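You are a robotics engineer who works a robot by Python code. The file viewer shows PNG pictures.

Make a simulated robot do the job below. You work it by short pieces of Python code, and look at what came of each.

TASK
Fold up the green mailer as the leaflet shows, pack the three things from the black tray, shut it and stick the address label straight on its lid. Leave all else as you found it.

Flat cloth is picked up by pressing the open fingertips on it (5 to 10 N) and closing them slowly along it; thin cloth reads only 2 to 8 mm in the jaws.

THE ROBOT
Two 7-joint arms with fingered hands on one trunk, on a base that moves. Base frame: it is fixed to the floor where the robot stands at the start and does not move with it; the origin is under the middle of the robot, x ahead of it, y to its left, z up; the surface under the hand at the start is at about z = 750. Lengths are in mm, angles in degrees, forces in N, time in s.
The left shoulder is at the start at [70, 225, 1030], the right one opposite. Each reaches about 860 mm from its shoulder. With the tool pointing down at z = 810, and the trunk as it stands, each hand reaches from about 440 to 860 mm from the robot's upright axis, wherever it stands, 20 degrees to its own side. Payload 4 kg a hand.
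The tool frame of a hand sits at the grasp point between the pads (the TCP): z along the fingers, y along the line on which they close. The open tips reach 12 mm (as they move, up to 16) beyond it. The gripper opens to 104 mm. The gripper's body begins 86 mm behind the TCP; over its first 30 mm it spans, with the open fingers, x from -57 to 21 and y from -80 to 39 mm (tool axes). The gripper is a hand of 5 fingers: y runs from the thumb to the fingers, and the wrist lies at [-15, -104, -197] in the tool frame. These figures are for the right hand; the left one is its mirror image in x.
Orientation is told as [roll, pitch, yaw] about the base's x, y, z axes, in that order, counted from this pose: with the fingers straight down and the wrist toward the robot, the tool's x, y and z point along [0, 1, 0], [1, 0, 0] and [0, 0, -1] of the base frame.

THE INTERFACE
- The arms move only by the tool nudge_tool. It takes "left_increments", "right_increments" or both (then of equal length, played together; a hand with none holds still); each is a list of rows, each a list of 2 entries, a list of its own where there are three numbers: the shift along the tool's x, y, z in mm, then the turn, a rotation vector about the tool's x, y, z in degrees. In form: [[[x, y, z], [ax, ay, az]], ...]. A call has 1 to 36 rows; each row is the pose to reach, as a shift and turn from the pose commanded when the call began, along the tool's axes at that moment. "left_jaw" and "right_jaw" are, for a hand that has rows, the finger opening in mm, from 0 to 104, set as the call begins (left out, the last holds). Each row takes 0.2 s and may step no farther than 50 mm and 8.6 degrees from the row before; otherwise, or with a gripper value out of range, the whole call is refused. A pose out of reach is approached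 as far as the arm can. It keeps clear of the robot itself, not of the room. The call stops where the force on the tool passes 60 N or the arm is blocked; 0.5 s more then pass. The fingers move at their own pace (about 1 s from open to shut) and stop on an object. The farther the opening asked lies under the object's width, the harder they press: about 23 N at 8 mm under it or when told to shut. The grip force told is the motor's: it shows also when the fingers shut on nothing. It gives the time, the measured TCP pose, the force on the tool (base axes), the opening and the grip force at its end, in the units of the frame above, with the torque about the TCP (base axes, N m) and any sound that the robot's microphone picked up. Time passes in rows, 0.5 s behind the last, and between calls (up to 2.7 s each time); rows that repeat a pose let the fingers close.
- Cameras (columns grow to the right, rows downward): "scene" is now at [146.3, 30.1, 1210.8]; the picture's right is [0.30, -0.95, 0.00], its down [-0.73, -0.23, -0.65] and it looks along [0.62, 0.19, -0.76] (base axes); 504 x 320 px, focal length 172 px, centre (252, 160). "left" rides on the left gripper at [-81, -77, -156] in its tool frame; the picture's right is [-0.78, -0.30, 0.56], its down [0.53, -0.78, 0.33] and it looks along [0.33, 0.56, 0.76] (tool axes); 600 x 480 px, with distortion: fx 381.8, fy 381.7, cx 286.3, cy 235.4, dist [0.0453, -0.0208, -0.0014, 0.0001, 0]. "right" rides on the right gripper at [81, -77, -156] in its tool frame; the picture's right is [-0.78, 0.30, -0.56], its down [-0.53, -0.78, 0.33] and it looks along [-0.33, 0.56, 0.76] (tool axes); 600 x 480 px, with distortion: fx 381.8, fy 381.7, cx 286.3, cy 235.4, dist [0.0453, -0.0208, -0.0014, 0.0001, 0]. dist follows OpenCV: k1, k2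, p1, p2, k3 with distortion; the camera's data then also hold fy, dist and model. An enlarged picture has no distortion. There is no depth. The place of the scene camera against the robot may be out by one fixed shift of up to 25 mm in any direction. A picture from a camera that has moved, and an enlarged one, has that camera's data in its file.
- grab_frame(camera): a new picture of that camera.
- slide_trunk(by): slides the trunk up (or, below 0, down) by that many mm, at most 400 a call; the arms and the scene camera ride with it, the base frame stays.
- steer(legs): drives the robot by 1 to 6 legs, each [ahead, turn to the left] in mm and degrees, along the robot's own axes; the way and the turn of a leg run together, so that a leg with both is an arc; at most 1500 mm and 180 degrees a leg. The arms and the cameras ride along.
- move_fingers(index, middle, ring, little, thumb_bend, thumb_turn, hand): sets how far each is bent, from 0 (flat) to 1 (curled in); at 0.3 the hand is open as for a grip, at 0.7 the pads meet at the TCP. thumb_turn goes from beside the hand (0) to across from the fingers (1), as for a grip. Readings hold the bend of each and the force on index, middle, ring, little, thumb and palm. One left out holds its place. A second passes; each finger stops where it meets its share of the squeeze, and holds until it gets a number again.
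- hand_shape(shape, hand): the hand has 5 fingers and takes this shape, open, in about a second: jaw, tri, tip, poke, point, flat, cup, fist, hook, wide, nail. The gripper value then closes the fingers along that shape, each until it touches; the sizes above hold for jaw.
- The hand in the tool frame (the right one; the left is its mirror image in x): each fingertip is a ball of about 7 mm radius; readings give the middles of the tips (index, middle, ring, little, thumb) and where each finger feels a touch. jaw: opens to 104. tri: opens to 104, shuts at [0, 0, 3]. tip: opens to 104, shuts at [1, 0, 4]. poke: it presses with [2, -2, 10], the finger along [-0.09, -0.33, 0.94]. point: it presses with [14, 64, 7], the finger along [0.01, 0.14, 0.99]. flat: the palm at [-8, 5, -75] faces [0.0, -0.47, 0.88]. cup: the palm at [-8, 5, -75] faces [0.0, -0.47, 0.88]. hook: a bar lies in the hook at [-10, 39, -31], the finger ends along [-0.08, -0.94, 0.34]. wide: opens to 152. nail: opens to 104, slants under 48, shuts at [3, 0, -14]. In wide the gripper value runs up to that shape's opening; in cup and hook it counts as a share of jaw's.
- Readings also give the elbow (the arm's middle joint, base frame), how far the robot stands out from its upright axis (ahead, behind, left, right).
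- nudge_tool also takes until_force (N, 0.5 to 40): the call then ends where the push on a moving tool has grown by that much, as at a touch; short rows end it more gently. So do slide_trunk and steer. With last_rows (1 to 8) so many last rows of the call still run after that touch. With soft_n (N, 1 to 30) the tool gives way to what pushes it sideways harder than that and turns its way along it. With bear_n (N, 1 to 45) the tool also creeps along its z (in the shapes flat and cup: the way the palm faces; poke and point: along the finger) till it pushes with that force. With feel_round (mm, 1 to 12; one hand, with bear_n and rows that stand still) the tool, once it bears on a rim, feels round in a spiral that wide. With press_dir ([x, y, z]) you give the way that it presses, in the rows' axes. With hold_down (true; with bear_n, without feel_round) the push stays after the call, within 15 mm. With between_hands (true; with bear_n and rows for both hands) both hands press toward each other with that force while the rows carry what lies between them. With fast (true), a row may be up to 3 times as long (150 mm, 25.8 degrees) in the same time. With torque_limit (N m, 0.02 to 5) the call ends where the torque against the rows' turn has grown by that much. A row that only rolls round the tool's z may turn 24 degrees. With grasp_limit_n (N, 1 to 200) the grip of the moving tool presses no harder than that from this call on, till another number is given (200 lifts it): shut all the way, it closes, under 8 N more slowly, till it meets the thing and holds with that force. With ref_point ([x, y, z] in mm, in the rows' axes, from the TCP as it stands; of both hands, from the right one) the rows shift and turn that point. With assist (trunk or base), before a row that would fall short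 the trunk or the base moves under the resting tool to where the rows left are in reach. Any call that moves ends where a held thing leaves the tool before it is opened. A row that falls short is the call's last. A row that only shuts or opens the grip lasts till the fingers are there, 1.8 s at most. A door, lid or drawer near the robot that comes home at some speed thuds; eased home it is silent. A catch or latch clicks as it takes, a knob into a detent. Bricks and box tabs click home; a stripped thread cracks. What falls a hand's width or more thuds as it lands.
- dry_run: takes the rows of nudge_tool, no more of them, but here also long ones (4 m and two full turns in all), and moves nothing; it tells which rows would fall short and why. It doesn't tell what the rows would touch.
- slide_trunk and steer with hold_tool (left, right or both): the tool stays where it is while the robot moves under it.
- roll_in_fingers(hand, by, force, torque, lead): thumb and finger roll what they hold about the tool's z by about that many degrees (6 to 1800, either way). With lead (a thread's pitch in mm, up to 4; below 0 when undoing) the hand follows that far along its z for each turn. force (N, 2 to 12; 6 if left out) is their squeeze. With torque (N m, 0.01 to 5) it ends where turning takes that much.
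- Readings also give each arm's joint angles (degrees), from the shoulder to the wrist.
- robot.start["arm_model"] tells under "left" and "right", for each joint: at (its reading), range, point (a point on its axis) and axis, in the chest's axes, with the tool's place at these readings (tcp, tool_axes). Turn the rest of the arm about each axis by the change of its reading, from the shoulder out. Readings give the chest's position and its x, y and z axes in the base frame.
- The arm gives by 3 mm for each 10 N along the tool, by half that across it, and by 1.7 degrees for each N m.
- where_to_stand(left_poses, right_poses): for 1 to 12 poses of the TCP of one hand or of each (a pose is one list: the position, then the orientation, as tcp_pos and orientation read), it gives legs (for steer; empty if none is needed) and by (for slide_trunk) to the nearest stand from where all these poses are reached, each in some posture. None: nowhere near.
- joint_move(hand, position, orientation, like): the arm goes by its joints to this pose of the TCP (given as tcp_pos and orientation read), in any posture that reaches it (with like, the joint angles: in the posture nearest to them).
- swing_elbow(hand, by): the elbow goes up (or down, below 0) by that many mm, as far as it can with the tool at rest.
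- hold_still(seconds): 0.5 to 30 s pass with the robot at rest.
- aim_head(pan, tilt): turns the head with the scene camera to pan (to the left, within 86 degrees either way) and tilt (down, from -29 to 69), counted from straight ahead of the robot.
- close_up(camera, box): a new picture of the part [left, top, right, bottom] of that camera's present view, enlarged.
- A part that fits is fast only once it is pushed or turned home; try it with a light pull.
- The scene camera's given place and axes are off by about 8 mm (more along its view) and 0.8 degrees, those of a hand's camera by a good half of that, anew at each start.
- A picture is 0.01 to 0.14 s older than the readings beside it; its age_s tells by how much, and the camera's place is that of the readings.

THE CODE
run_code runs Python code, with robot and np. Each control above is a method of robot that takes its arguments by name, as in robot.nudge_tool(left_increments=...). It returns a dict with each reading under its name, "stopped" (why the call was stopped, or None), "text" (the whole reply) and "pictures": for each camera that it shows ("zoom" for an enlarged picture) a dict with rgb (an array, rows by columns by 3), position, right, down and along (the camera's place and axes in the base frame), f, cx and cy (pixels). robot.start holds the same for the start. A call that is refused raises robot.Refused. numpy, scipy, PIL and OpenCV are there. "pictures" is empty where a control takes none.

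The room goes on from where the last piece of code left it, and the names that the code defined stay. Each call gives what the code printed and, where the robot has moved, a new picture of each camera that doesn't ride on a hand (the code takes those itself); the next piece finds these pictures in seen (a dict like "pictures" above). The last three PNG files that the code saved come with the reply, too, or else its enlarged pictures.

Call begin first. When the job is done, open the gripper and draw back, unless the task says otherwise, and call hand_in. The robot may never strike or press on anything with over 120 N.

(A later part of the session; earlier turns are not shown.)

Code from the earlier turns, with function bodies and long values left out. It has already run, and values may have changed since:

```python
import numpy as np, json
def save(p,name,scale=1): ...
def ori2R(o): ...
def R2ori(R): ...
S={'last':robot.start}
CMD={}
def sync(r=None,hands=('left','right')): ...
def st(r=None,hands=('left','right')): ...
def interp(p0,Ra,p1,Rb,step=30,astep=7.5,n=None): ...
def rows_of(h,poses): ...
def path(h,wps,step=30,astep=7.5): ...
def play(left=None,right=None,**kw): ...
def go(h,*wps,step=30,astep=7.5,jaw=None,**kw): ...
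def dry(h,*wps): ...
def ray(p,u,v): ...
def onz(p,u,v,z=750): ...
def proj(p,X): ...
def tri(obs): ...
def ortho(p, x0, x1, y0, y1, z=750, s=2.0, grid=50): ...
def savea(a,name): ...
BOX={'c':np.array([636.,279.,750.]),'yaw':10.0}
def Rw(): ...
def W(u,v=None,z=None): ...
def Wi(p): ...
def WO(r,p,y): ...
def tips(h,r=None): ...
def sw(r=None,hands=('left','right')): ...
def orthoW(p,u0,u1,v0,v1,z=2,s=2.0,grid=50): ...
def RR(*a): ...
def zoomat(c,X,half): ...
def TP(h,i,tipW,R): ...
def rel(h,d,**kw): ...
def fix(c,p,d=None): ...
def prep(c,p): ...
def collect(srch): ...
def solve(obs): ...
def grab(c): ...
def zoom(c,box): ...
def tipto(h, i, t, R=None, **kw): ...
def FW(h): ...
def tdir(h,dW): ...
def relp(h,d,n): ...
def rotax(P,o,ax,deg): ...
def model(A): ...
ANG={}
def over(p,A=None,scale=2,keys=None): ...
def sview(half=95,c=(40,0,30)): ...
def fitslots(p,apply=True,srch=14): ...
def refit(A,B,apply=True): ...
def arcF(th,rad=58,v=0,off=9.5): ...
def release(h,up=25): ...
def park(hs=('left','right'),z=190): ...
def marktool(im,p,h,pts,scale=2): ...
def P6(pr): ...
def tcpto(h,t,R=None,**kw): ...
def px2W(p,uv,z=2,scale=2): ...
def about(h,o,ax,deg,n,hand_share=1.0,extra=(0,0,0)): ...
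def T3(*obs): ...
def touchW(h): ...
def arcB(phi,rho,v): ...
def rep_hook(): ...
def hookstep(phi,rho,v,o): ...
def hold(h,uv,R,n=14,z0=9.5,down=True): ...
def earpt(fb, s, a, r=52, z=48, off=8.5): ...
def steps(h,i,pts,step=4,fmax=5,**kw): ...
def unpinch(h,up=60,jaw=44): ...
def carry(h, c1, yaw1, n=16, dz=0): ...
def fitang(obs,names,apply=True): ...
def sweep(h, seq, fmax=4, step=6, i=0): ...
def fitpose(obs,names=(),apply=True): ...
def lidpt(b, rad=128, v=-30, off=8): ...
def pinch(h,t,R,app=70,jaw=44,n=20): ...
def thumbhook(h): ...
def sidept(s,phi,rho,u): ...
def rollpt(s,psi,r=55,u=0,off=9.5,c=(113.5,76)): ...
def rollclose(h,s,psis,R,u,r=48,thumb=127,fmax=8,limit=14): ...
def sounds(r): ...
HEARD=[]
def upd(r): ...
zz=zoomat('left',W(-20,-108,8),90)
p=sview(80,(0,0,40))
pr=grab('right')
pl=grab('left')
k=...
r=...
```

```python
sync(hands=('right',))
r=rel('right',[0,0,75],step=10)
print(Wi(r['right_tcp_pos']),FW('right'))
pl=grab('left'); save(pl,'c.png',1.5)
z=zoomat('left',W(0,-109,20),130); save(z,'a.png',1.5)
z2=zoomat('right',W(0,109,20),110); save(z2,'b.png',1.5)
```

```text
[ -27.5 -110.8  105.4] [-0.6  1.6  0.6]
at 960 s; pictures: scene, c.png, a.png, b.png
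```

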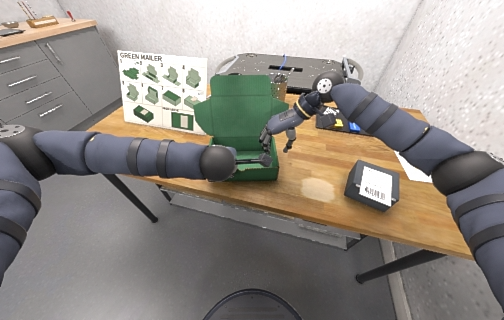

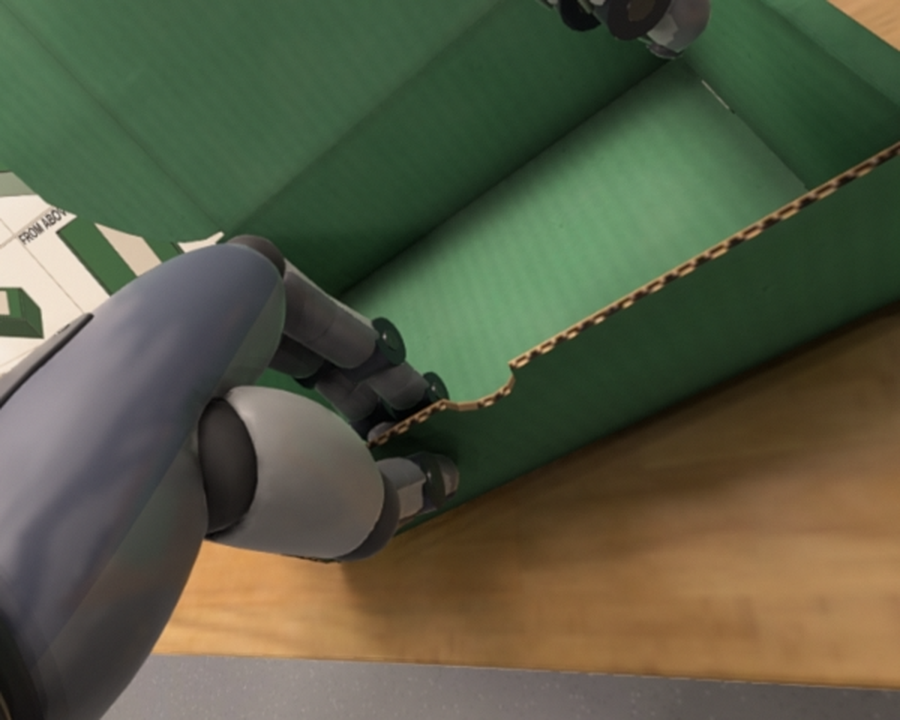

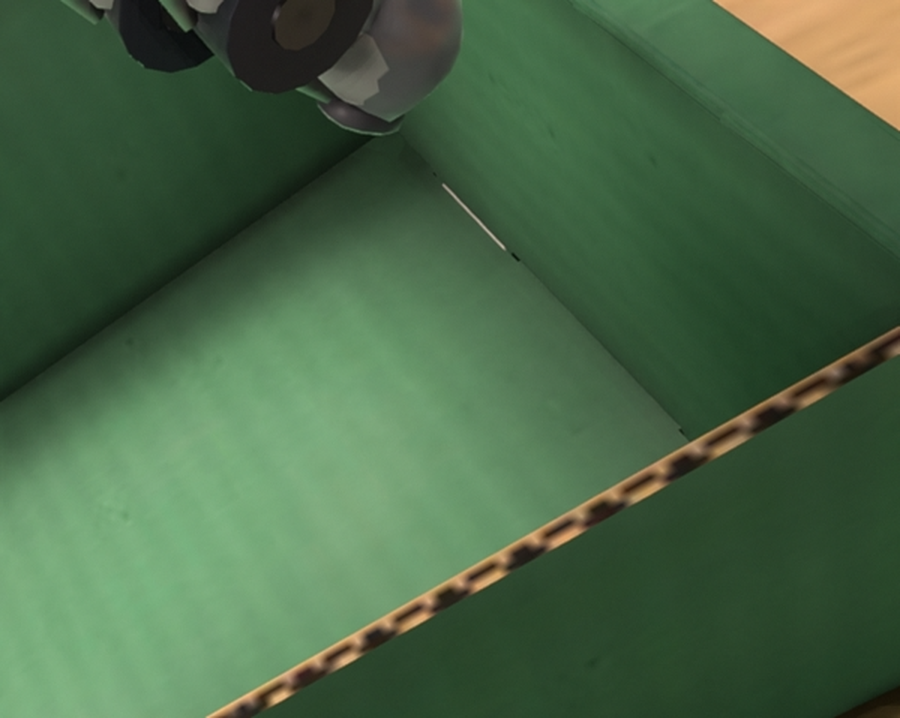

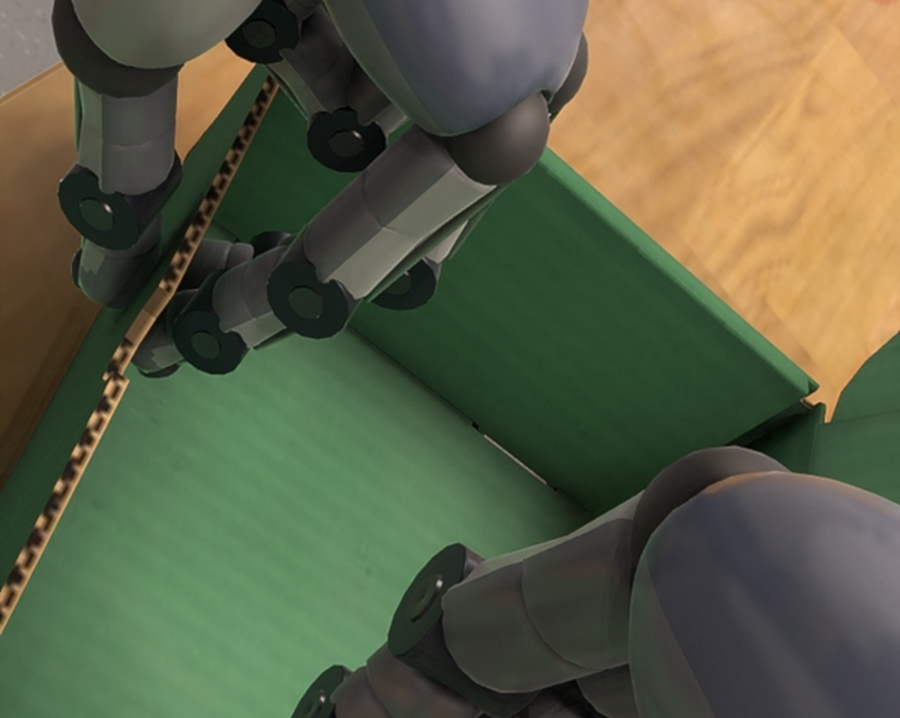

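```python
sync()
r=rel('left',[0,0,1.5])
for j in (8,14,24,44):
    r=play(left=[CMD['left']]*3,left_jaw=j)
    print(j,r['left_gripper_width'],r['left_finger forces'],FW('left'))
sync()
r=rel('left',[0,0,70],step=12)
pl=grab('left'); save(pl,'c.png',1.5)
pr=grab('right'); save(pr,'b.png',1.5)
```

```text
8 8.1 [0.0, 0.0, 0.0, 0.1, 0.1, 0.1] [1.  0.2 0.4]
14 14.4 [0.1, 0.0, 0.0, 0.1, 0.0, 0.0] [-0.1  0.3  0.9]
24 24.1 [0.0, 0.1, 0.1, 0.0, 0.0, 0.0] [ 1.1 -0.4 -0.5]
44 43.1 [0.1, 0.0, 0.0, 0.0, 0.0, 0.1] [0.7 0.9 0. ]
at 966 s; pictures: scene, c.png, b.png
```

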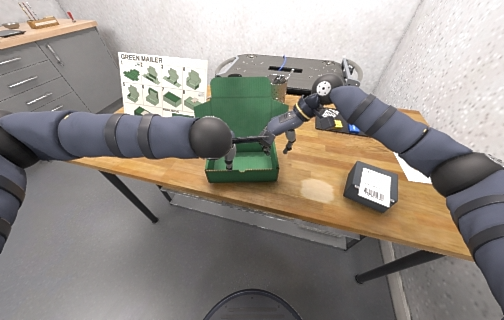

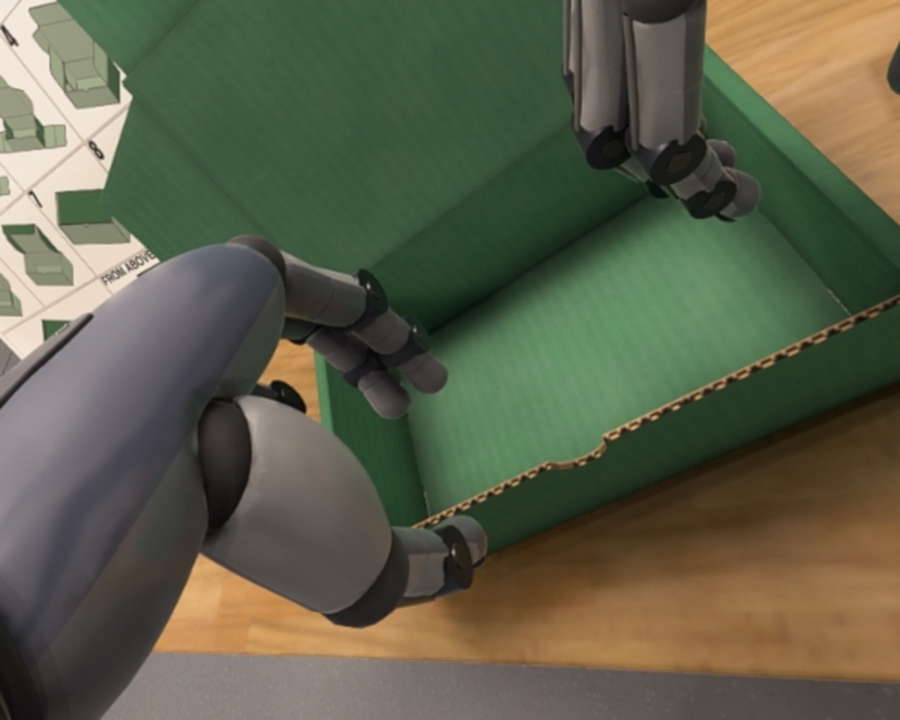

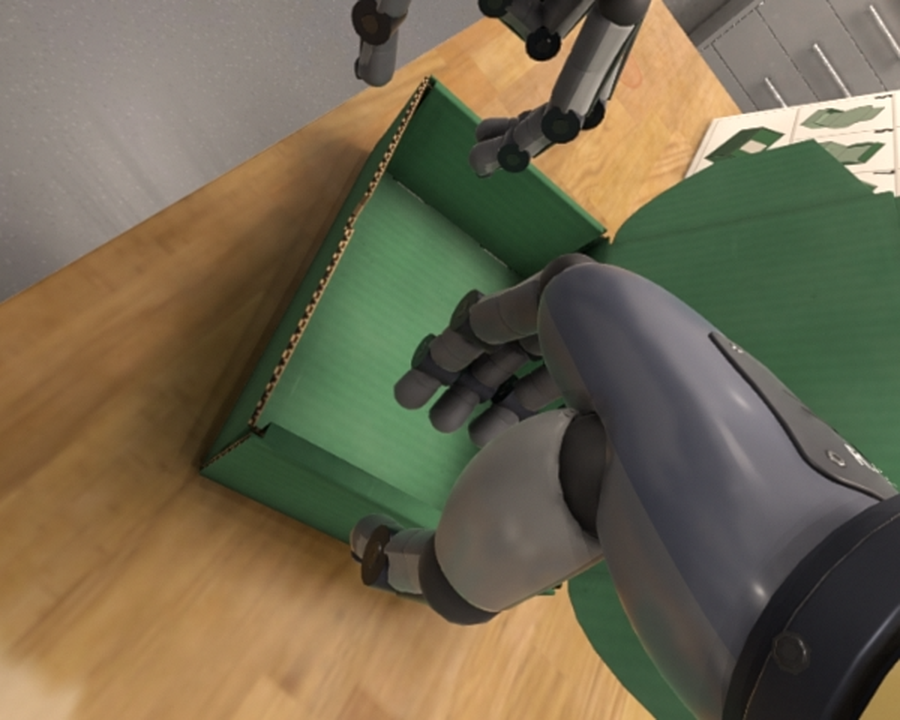

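```python
r=park()
p=sview(62,(30,0,90)); save(p,'a.png',2)
z=zoomat('scene',np.array([880,540,880]),55); save(z,'b.png',2)
print(S['last']['chest position'])
```

```text
[43.3, 275.6, 1072.6]
at 969 s; pictures: scene, a.png, b.png
```

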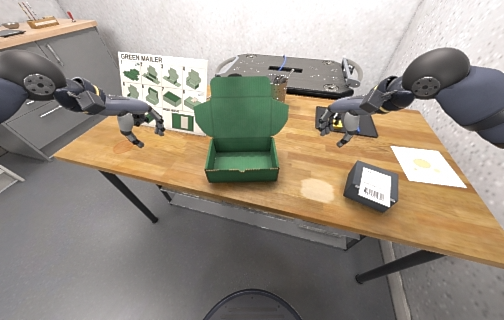

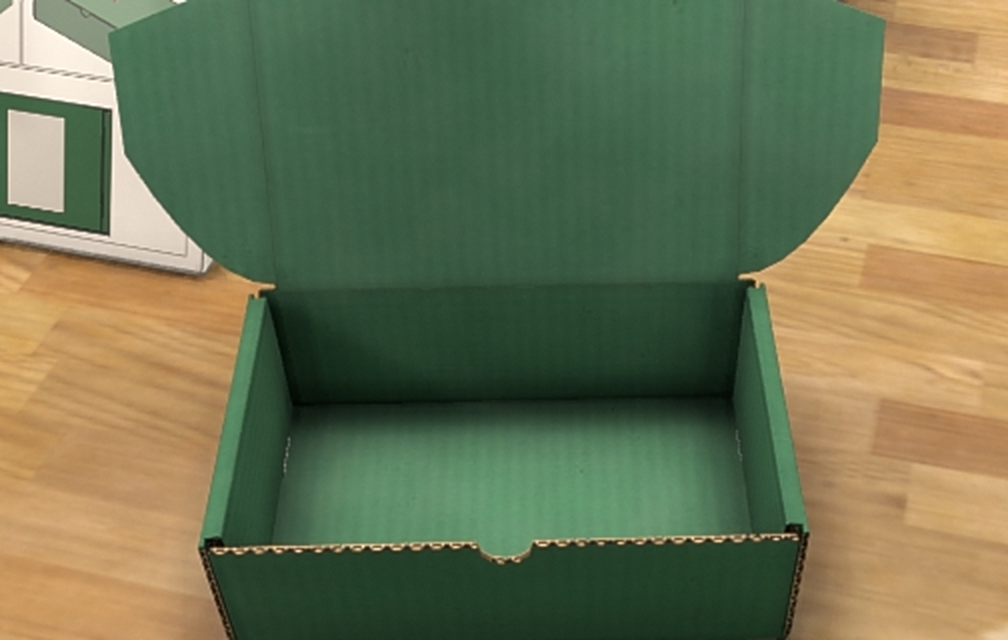

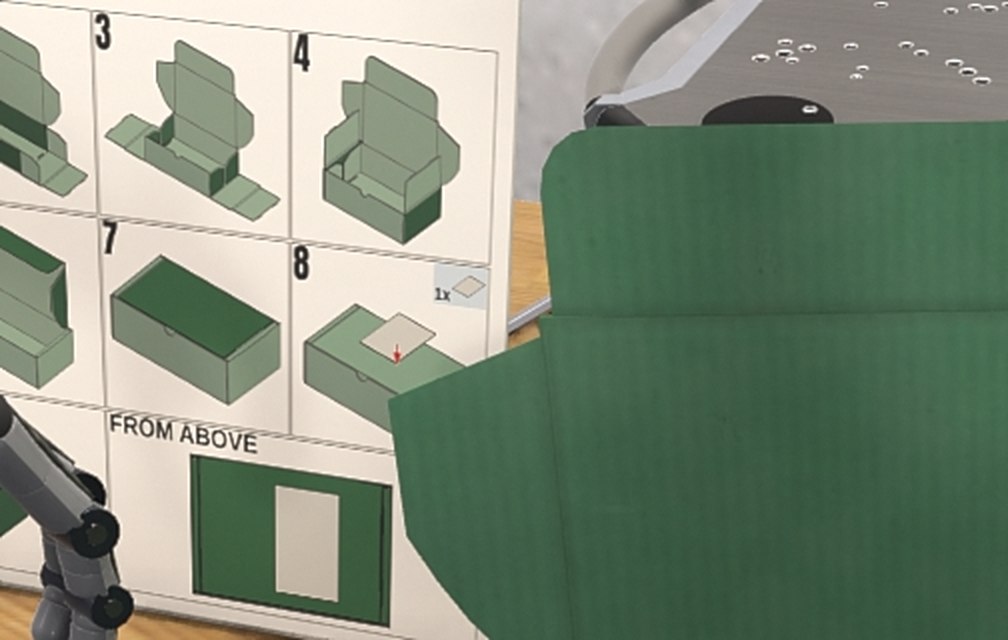

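```python
p=sview(80,(30,0,100))
im=over(p,ANG,2,['base','F','B','lid','T','wl','wr','Rl','Rr'])
try:
    savea(im,'a.png')
except Exception as e: print(e, type(im))
```

```text
at 969 s; pictures: a.png
```

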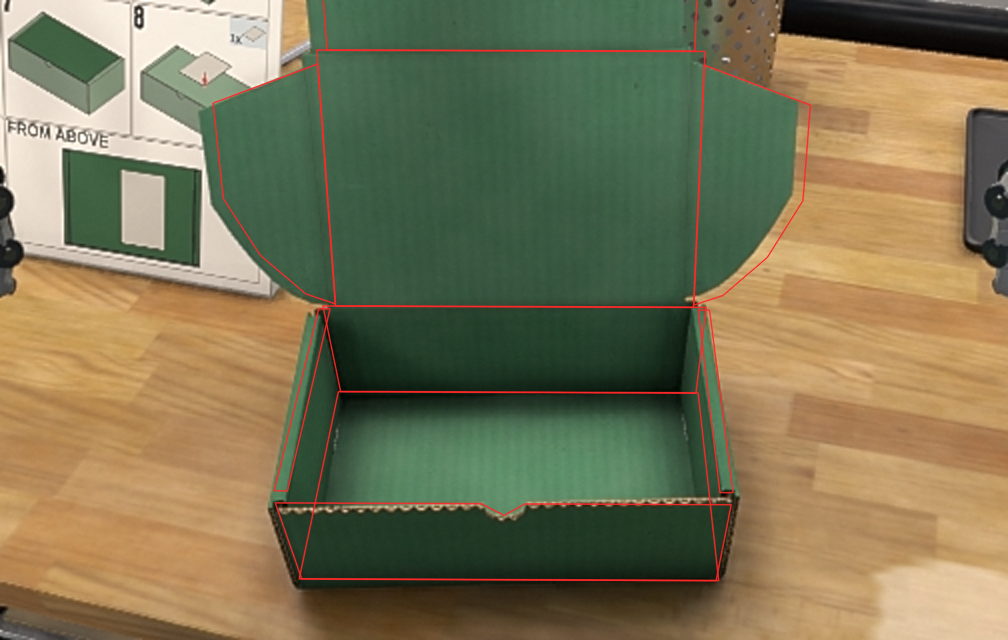

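```python
fitpose([(p,2,'F',0,(724,579)),(p,2,'F',6,(299,588)),(p,2,'F',1,(734,498)),(p,2,'F',5,(275,509)),(p,2,'wl',4,(199,111)),(p,2,'wr',4,(799,100)),(p,2,'lid',2,(305,54)),(p,2,'B',1,(699,301)),(p,2,'B',2,(322,309))],['F','lid','B'])
savea(over(p,ANG,2,['base','F','B','lid','T','wl','wr','Rl','Rr']),'a.png')
```

```text
d [-3.4  0.1  2. ] {'F': 89.6, 'lid': -20.4, 'B': 85.2} res [-5.  0.  4.  1.  0.  1.  3. -0.  1. -3.  2. -1. -1. -1.  1.  1. -5.  0.] {'c': array([626. , 357.7, 750. ]), 'yaw': np.float64(6.721039994008516)}
at 969 s; pictures: a.png
```

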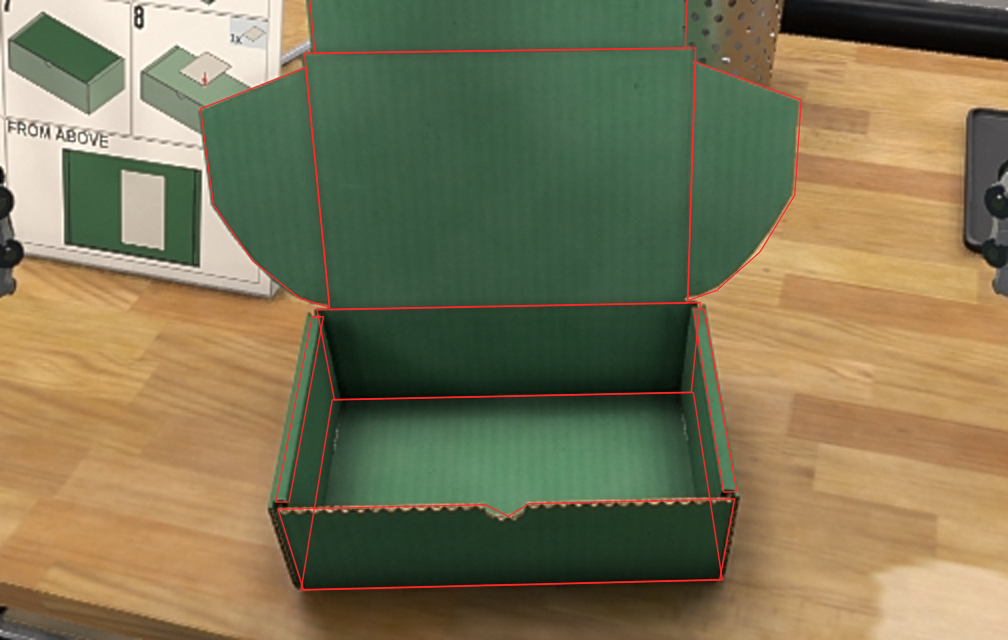

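```python
upd(robot.hand_shape(shape='poke',hand='left')); upd(robot.hand_shape(shape='poke',hand='right')); sync()
print(S['last']['left_fingertips'][0],S['last']['right_fingertips'][0])
RL=WO(0,0,-50); RRr=WO(0,0,50)
dry('left',TP('left',0,[-10,114.5,110],RL),TP('left',0,[-10,114.5,78],RL))
dry('right',TP('right',0,[-10,-114,110],RRr),TP('right',0,[-10,-114,78],RRr))
r=play(left=path('left',[TP('left',0,[-10,114.5,100],RL)]),right=path('right',[TP('right',0,[-10,-114,100],RRr)]))
print(tips('left')[0],tips('right')[0])
z=zoomat('left',W(-10,114,80),130); save(z,'a.png',1.3)
z=zoomat('right',W(-10,-114,80),130); save(z,'b.png',1.3)
save(sview(62,(0,0,60)),'c.png',2)
```

```text
[-2.8, -0.1, 2.9] [2.2, 6.6, 5.0]
every row is in reach
left fingertips at the last pose, as now bent (base frame): [[603.0, 472.0, 828.0], [608.0, 483.0, 878.0], [617.0, 497.0, 886.0], [623.0, 507.0, 893.0], [598.0, 472.0, 872.0]]
every row is in reach
right fingertips at the last pose, as now bent (base frame): [[627.0, 244.0, 830.0], [632.0, 231.0, 877.0], [643.0, 218.0, 886.0], [653.0, 208.0, 891.0], [618.0, 244.0, 872.0]]
[ -7.4 115.  100.8] [ -15.7 -117.4  101.6]
at 974 s; pictures: scene, a.png, b.png, c.png
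```

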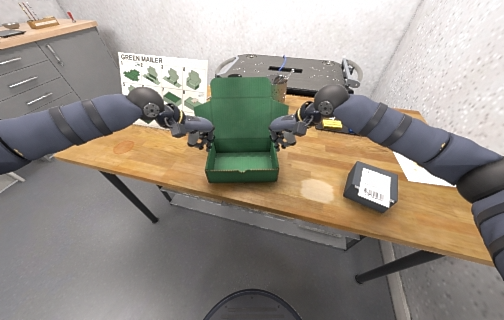

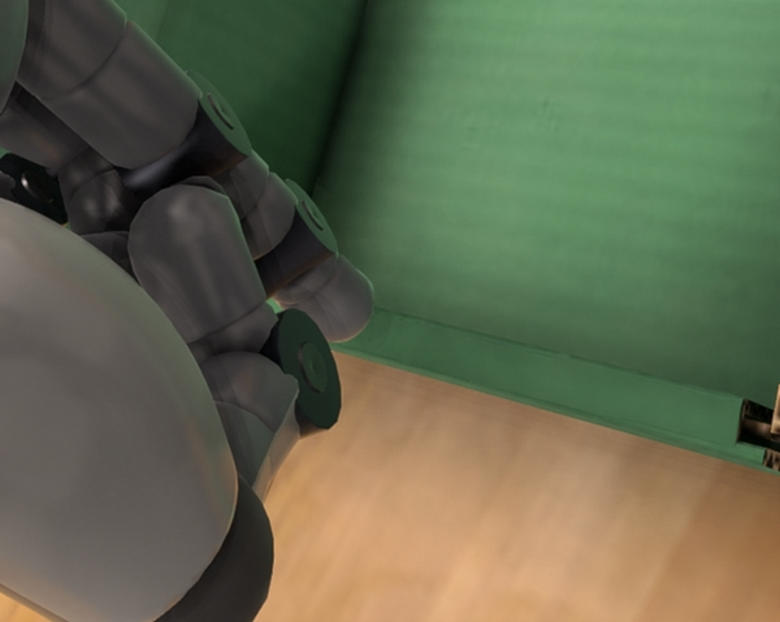

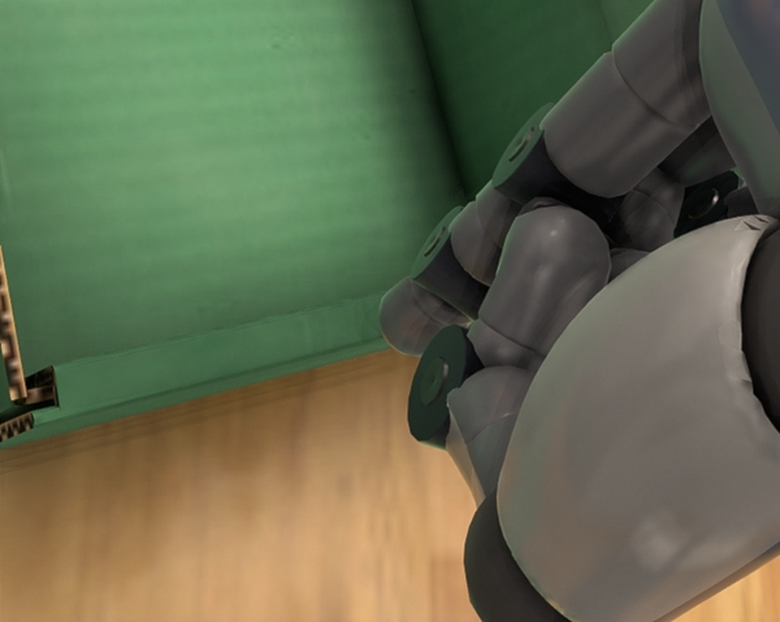

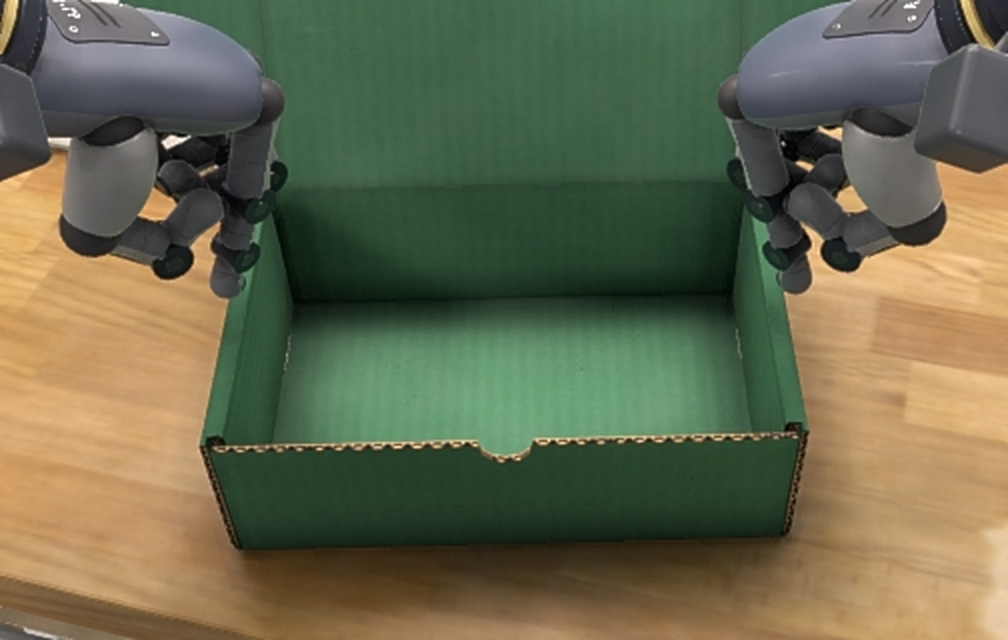

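```python
zl=zoomat('left',W(-10,114,80),130); zr=zoomat('right',W(-10,-114,80),130)
f=lambda p,uv,s,z: Wi(onz(p,(uv[0]+.5)/s-.5,(uv[1]+.5)/s-.5,750+z))
for uv in ((560,353),(545,398),(545,405)): print('L',f(zl,uv,1.3,74))
for uv in ((230,327),(240,370),(240,377)): print('R',f(zr,uv,1.3,74))
```

```text
L [-40.2 113.2  74. ]
L [-39.4 121.   74. ]
L [-39.7 122.1  74. ]
R [ -39.1 -109.4   74. ]
R [ -39.1 -117.2   74. ]
R [ -39.4 -118.4   74. ]
at 974 s; pictures: 1108_zoom.png, 1111_zoom.png
```

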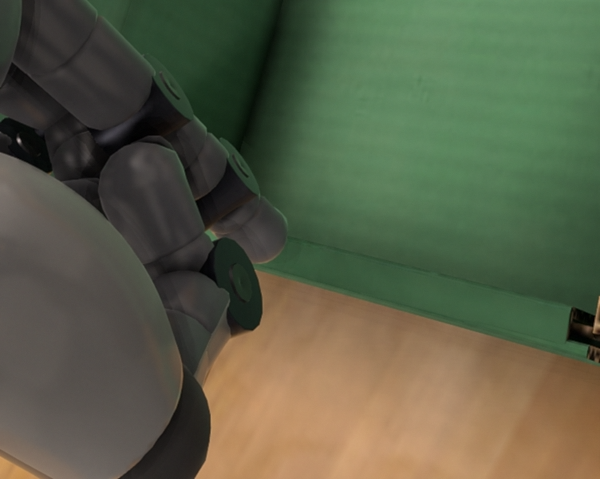

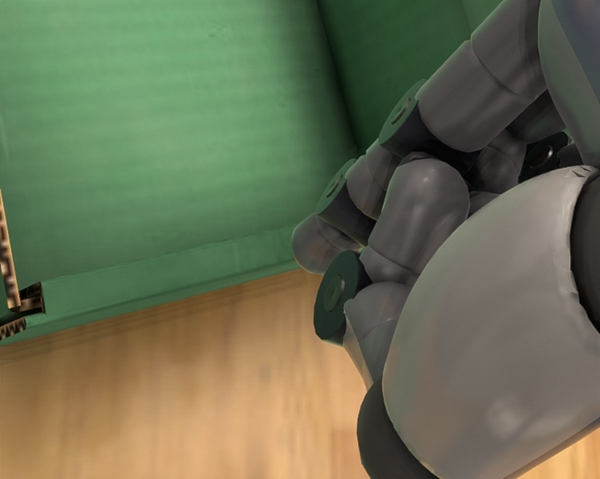

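```python
sync()
for h,v in (('left',116.5),('right',-113)):
    for it in range(2):
        e=np.array([-5,v,88])-tips(h)[0]; r=rel(h,e)
    print(tips(h)[0])
    r=rel(h,[0,0,-10],step=1.5,until_force=3); print(h,'touch',tips(h)[0],FW(h))
    r=play(**{h:[CMD[h]]*6},bear_n=8,press_dir=tdir(h,[0,0,-1])); sync(hands=(h,)); print(h,'pressed',tips(h)[0],FW(h))
    r=rel(h,[0,0,6],step=2); r=rel(h,[0,0,25])
print(HEARD)
save(sview(62,(0,0,60)),'c.png',2)
```

```text
[ -6.1 116.9  87.6]
STOP: stopped in row 7 (left hand): the force on the tool changed by as much as was asked; the commanded pose now lies on the row's line, as far along as the tool got
left touch [ -8.7 119.4  82. ] [-0.6  0.2  2. ]
left pressed [ -7.4 117.3  82.2] [-1.3  0.4  8.3]
[  -5.1 -112.6   88.5]
STOP: stopped in row 7 (right hand): the force on the tool changed by as much as was asked; the commanded pose now lies on the row's line, as far along as the tool got
right touch [  -4.5 -110.5   83. ] [ 0.6 -1.   0.3]
right pressed [  -5.3 -112.6   80.8] [1.4 1.5 7.3]
[(951.0, 'heard: click, click'), (953.5, 'heard: click, click, click, click')]
at 987 s; pictures: scene, c.png
```

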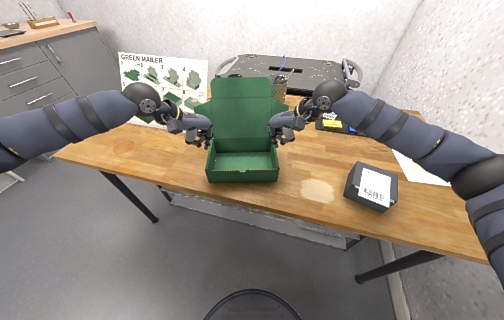

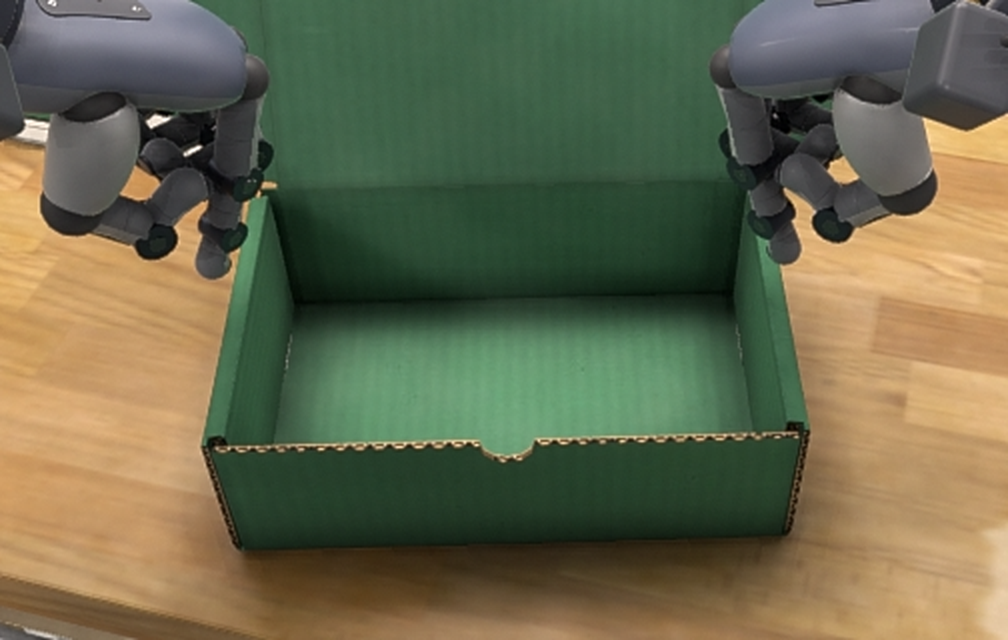

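```python
r=play(left=path('left',[(W(-30,200,150),None),(W(-90,260,190),WO(0,0,-30))]),right=path('right',[(W(-30,-200,150),None),(W(-100,-200,190),WO(0,0,30))]))
upd(robot.hand_shape(shape='jaw',hand='left')); upd(robot.hand_shape(shape='jaw',hand='right')); sync()
zt=zoomat('scene',np.array([950,-90,770]),45); save(zt,'a.png',2)
print(S['last']['stands out'],S['last']['right_elbow'])
```

```text
[573.0, 270.0, 610.0, 569.0] [344.9, -195.4, 1048.4]
at 993 s; pictures: scene, a.png
```

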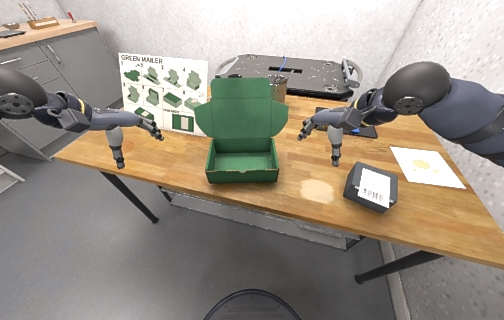

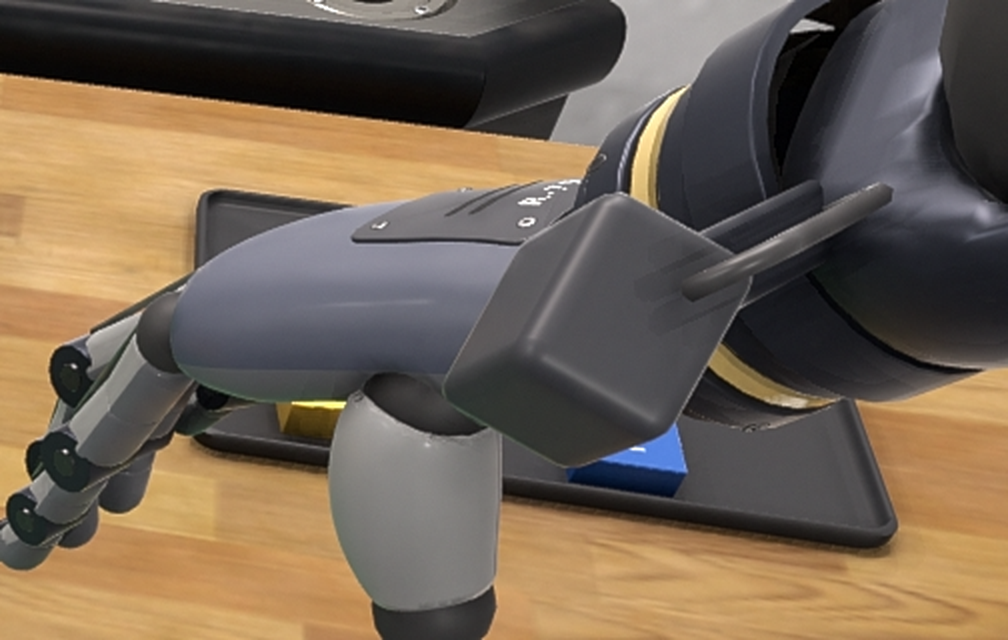

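```python
Rv=ori2R([0,-25,-30])
r=dry('right',([740,60,960],Rv))
if 'every row' in r['text']:
    r=go('right',([740,60,960],Rv))
    print(r['right_elbow'],r['right_joint angles'])
    pt1=zoomat('right',np.array([950,-90,770]),200); save(pt1,'b.png',1.6)
    zt=zoomat('scene',np.array([950,-90,770]),45); save(zt,'a.png',2)
```

```text
every row is in reach
right fingertips at the last pose, as now bent (base frame): [[791.0, 38.0, 983.0], [784.0, 23.0, 982.0], [775.0, 9.0, 987.0], [758.0, 1.0, 1002.0], [695.0, 87.0, 935.0]]
[409.3, -119.3, 1042.5] [80.9, 40.9, -74.1, 97.1, 22.0, -94.8, 80.5]
at 1001 s; pictures: scene, b.png, a.png
```

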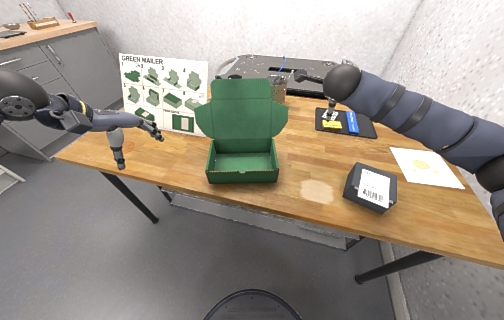

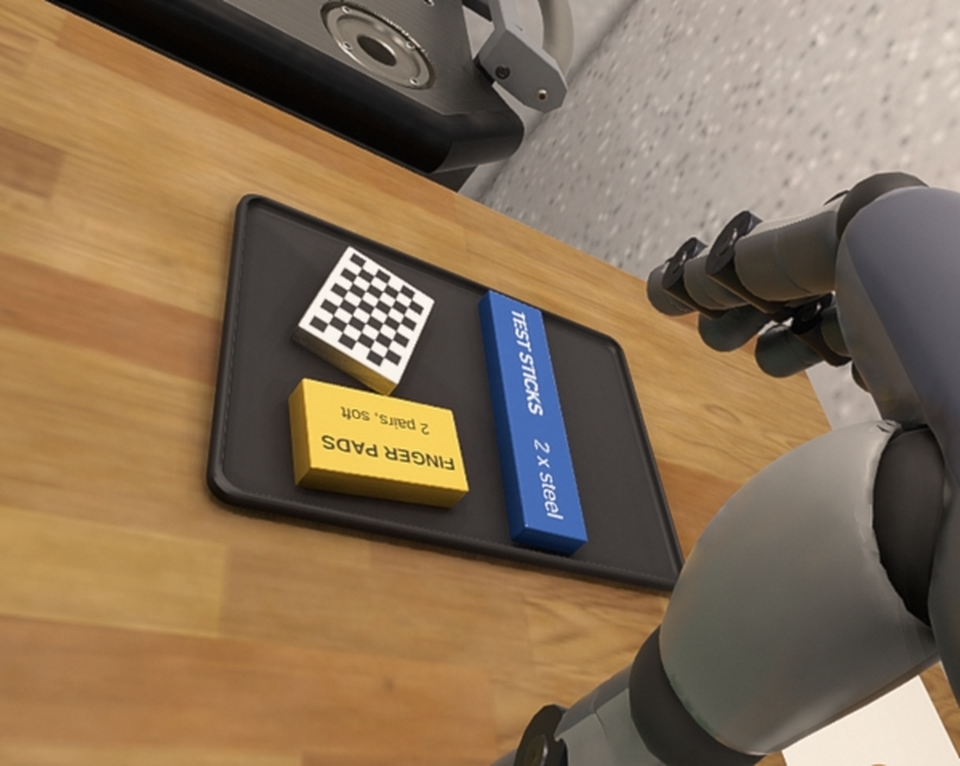

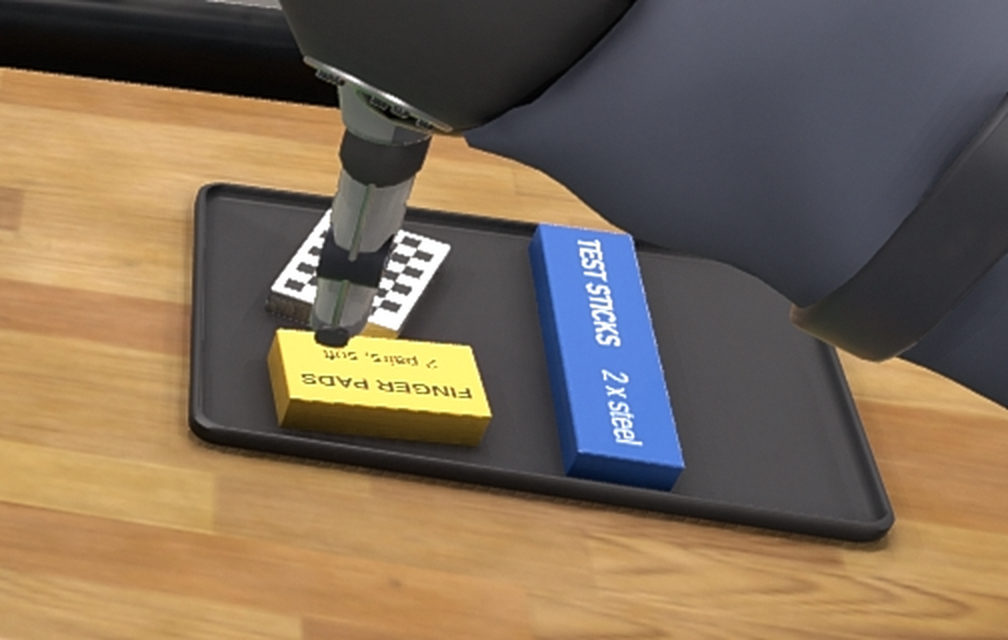

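```python
def B3(*obs):
    X,e=tri([(p,(u+.5)/s-.5,(v+.5)/s-.5) for p,(u,v),s in obs]); return np.round(X,1),e
pts={'Y_FL':((309,467),(290,399)),'Y_FR':((468,490),(492,416)),'Y_BR':((452,411),(473,345)),'Y_BL':((302,379),(277,329)),
'Yb_FL':((295,484),(280,425)),'Yb_FR':((449,506),(480,445)),
'S_FL':((527,528),(578,451)),'S_FR':((587,541),(684,466)),'S_BL':((488,291),(539,225)),'S_BR':((539,309),(633,236)),'Sb_FL':((512,543),(566,474)),
'C_FL':((298,324),(270,291)),'C_FR':((398,384),(399,332)),'C_BR':((435,302),(451,245)),
'T_FL':((212,490),(198,428)),'T_BL':((245,197),(207,186))}
IT={}
for k,(a,b) in pts.items():
    IT[k],e=B3((pt1,a,1.6),(zt,b,2)); print(k,IT[k],e)
```

```text
Y_FL [883.2  16.1 772.1] [0.5, 0.5]
Y_FR [878.2 -63.2 772.3] [0.7, 0.7]
Y_BR [925.2 -66.6 773.7] [1.1, 1.1]
Y_BL [929.1  13.6 774.7] [0.5, 0.5]
Yb_FL [883.3  16.  758.9] [0.4, 0.4]
Yb_FR [880.4 -64.5 755.5] [1.4, 1.4]
S_FL [858.6 -92.  772.1] [0.3, 0.3]
S_FR [ 854.  -131.7  770.5] [0.8, 0.8]
S_BL [1029.8 -124.1  769.8] [0.8, 0.8]
S_BR [1030.2 -167.5  766.2] [0.9, 0.9]
Sb_FL [857.1 -90.8 761.1] [0.9, 0.9]
C_FL [970.5   6.2 766.9] [0.0, 0.0]
C_FR [943.1 -42.9 766.9] [0.5, 0.5]
C_BR [1004.5  -77.5  772.7] [0.8, 0.8]
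T_FL [876.9  51.2 759.8] [0.8, 0.8]
T_BL [1055.3   21.2  767. ] [1.3, 1.3]
at 1001 s; pictures: none, as the robot has not moved
```

```python
for name,kw in (('blue R',dict(right_poses=[[940,-128,765,0,0,79]])),('blue L',dict(left_poses=[[940,-128,765,0,0,-101]])),('yel R',dict(right_poses=[[904,-25,765,0,0,-4]])),('yel L',dict(left_poses=[[904,-25,765,0,0,-4]])),('chk R',dict(right_poses=[[987,-35,765,0,0,-29]])),('chk L',dict(left_poses=[[987,-35,765,0,0,-29]]))):
    try: print(name,robot.where_to_stand(**kw)['text'])
    except Exception as e: print(name,e)
upd(robot.aim_head(pan=-15,tilt=69))
ps=grab('scene'); save(ps,'a.png',2)
savea(ortho(ps,-100,1000,-600,700,z=0,s=0.7,grid=100),'b.png')
```

```text
blue R legs: [[0.0, -26.6], [335.4, 0.0], [0.0, 41.6]]
by: 0.0
blue L legs: [[0.0, -45.0], [318.2, 0.0], [0.0, -15.0]]
by: 0.0
yel R legs: [[0.0, -26.6], [167.7, 0.0], [0.0, 26.6]]
by: -100.0
yel L legs: [[0.0, -45.0], [318.2, 0.0], [0.0, 30.0]]
by: 0.0
chk R legs: [[300.0, 0.0]]
by: 0.0
chk L legs: [[0.0, -26.6], [335.4, 0.0], [0.0, -3.4]]
by: 0.0
at 1007 s; pictures: scene, a.png, b.png
```

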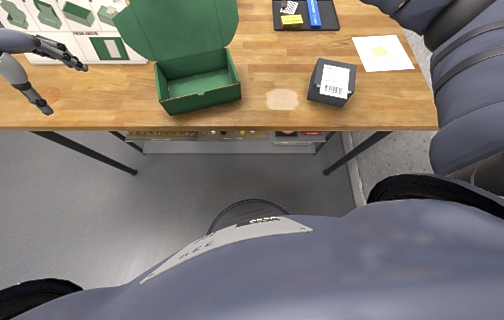

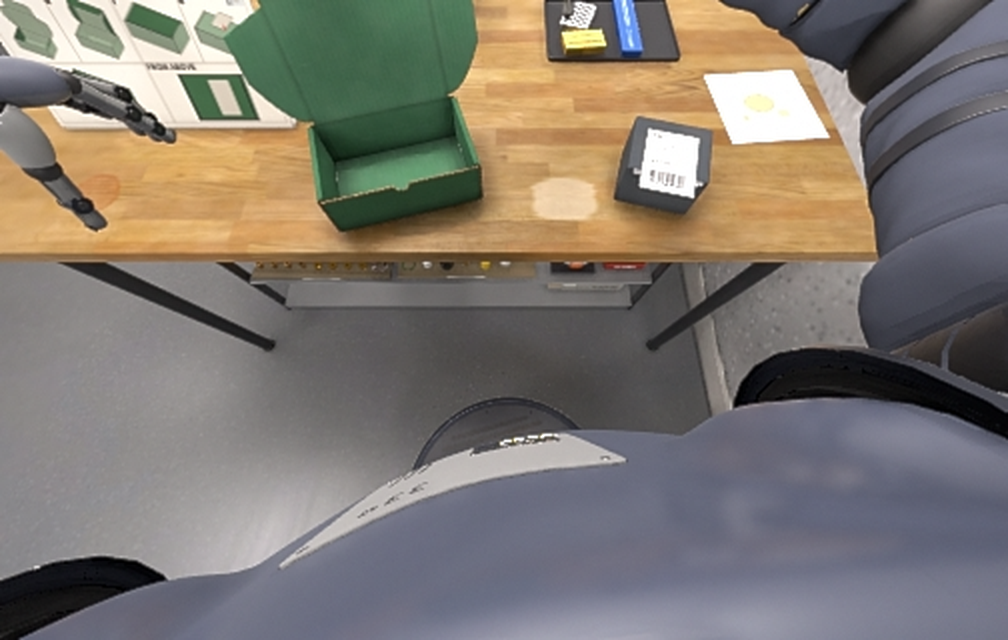

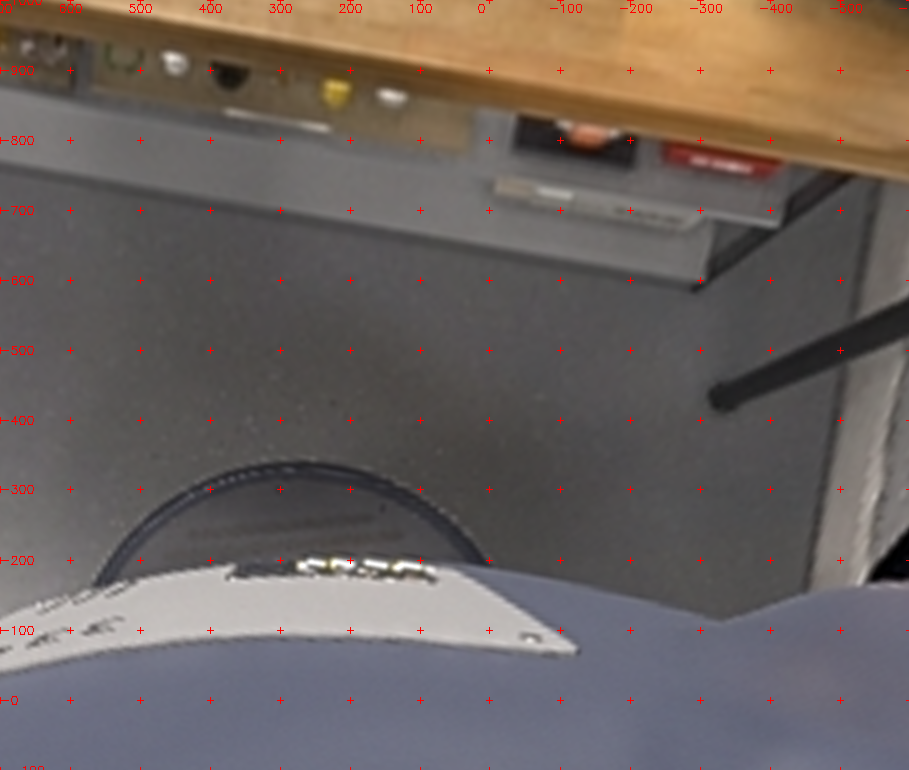

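```python
upd(robot.aim_head(pan=0,tilt=47)); sync()
Lp=(np.array([150,790,1000.]),ori2R([0,0,40]))
r=dry('left',([350,720,1000],ori2R([0,0,10])),Lp)
print(S['last']['left_tcp_pos'],S['last']['left_orientation'])
upd(robot.aim_head(pan=70,tilt=35)); save(grab('scene'),'a.png',2); upd(robot.aim_head(pan=0,tilt=47))
```

```text
every row is in reach
left fingertips at the last pose, as now bent (base frame): [[197.0, 824.0, 1000.0], [186.0, 837.0, 999.0], [176.0, 851.0, 1003.0], [164.0, 860.0, 1022.0], [103.0, 753.0, 1001.0]]
[508.4, 608.0, 935.4] [-0.1, 0.2, -23.3]
at 1016 s; pictures: scene, a.png
```

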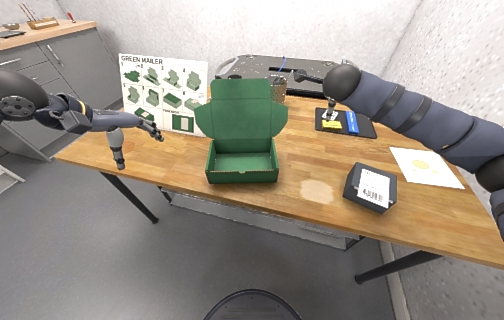

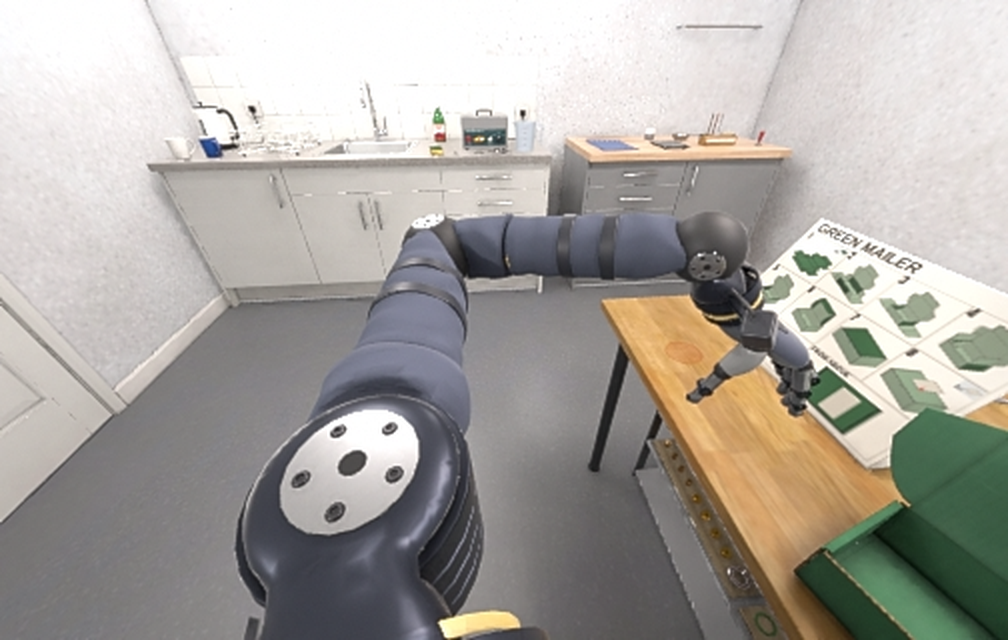

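```python
r=go('left',([350,720,1000],ori2R([0,0,10])),Lp)
upd(robot.aim_head(pan=20,tilt=30))
lf=zoomat('scene',np.array([830,700,850]),60); save(lf,'a.png',2)
lf2=zoomat('scene',np.array([815,640,805]),42); save(lf2,'b.png',2)
upd(robot.aim_head(pan=0,tilt=47))
def drive_to(x,y,hd,back=False):
    x0,y0,h0=S['last']['robot x, y, heading']
    d=np.hypot(x-x0,y-y0); a=np.degrees(np.arctan2(y-y0,x-x0))
    if back: a+=180; d=-d
    wrap=lambda t:(t+180)%360-180
    legs=[[0,float(wrap(a-h0))],[float(d),0],[0,float(wrap(hd-a))]]
    print(legs); r=upd(robot.steer(legs=legs)); sync(); print(r['stopped'],r['robot x, y, heading'],r['left_elbow'],r['right_elbow']); return r
r=drive_to(235,205,0)
```

```text
[[0, -26.03774145203124], [205.2071148863996, 0], [0, 21.137741452031236]]
None [234.8, 203.1, 0.3] [56.0, 632.8, 998.7] [561.5, -221.5, 1044.1]
at 1032 s; pictures: scene, a.png, b.png
```

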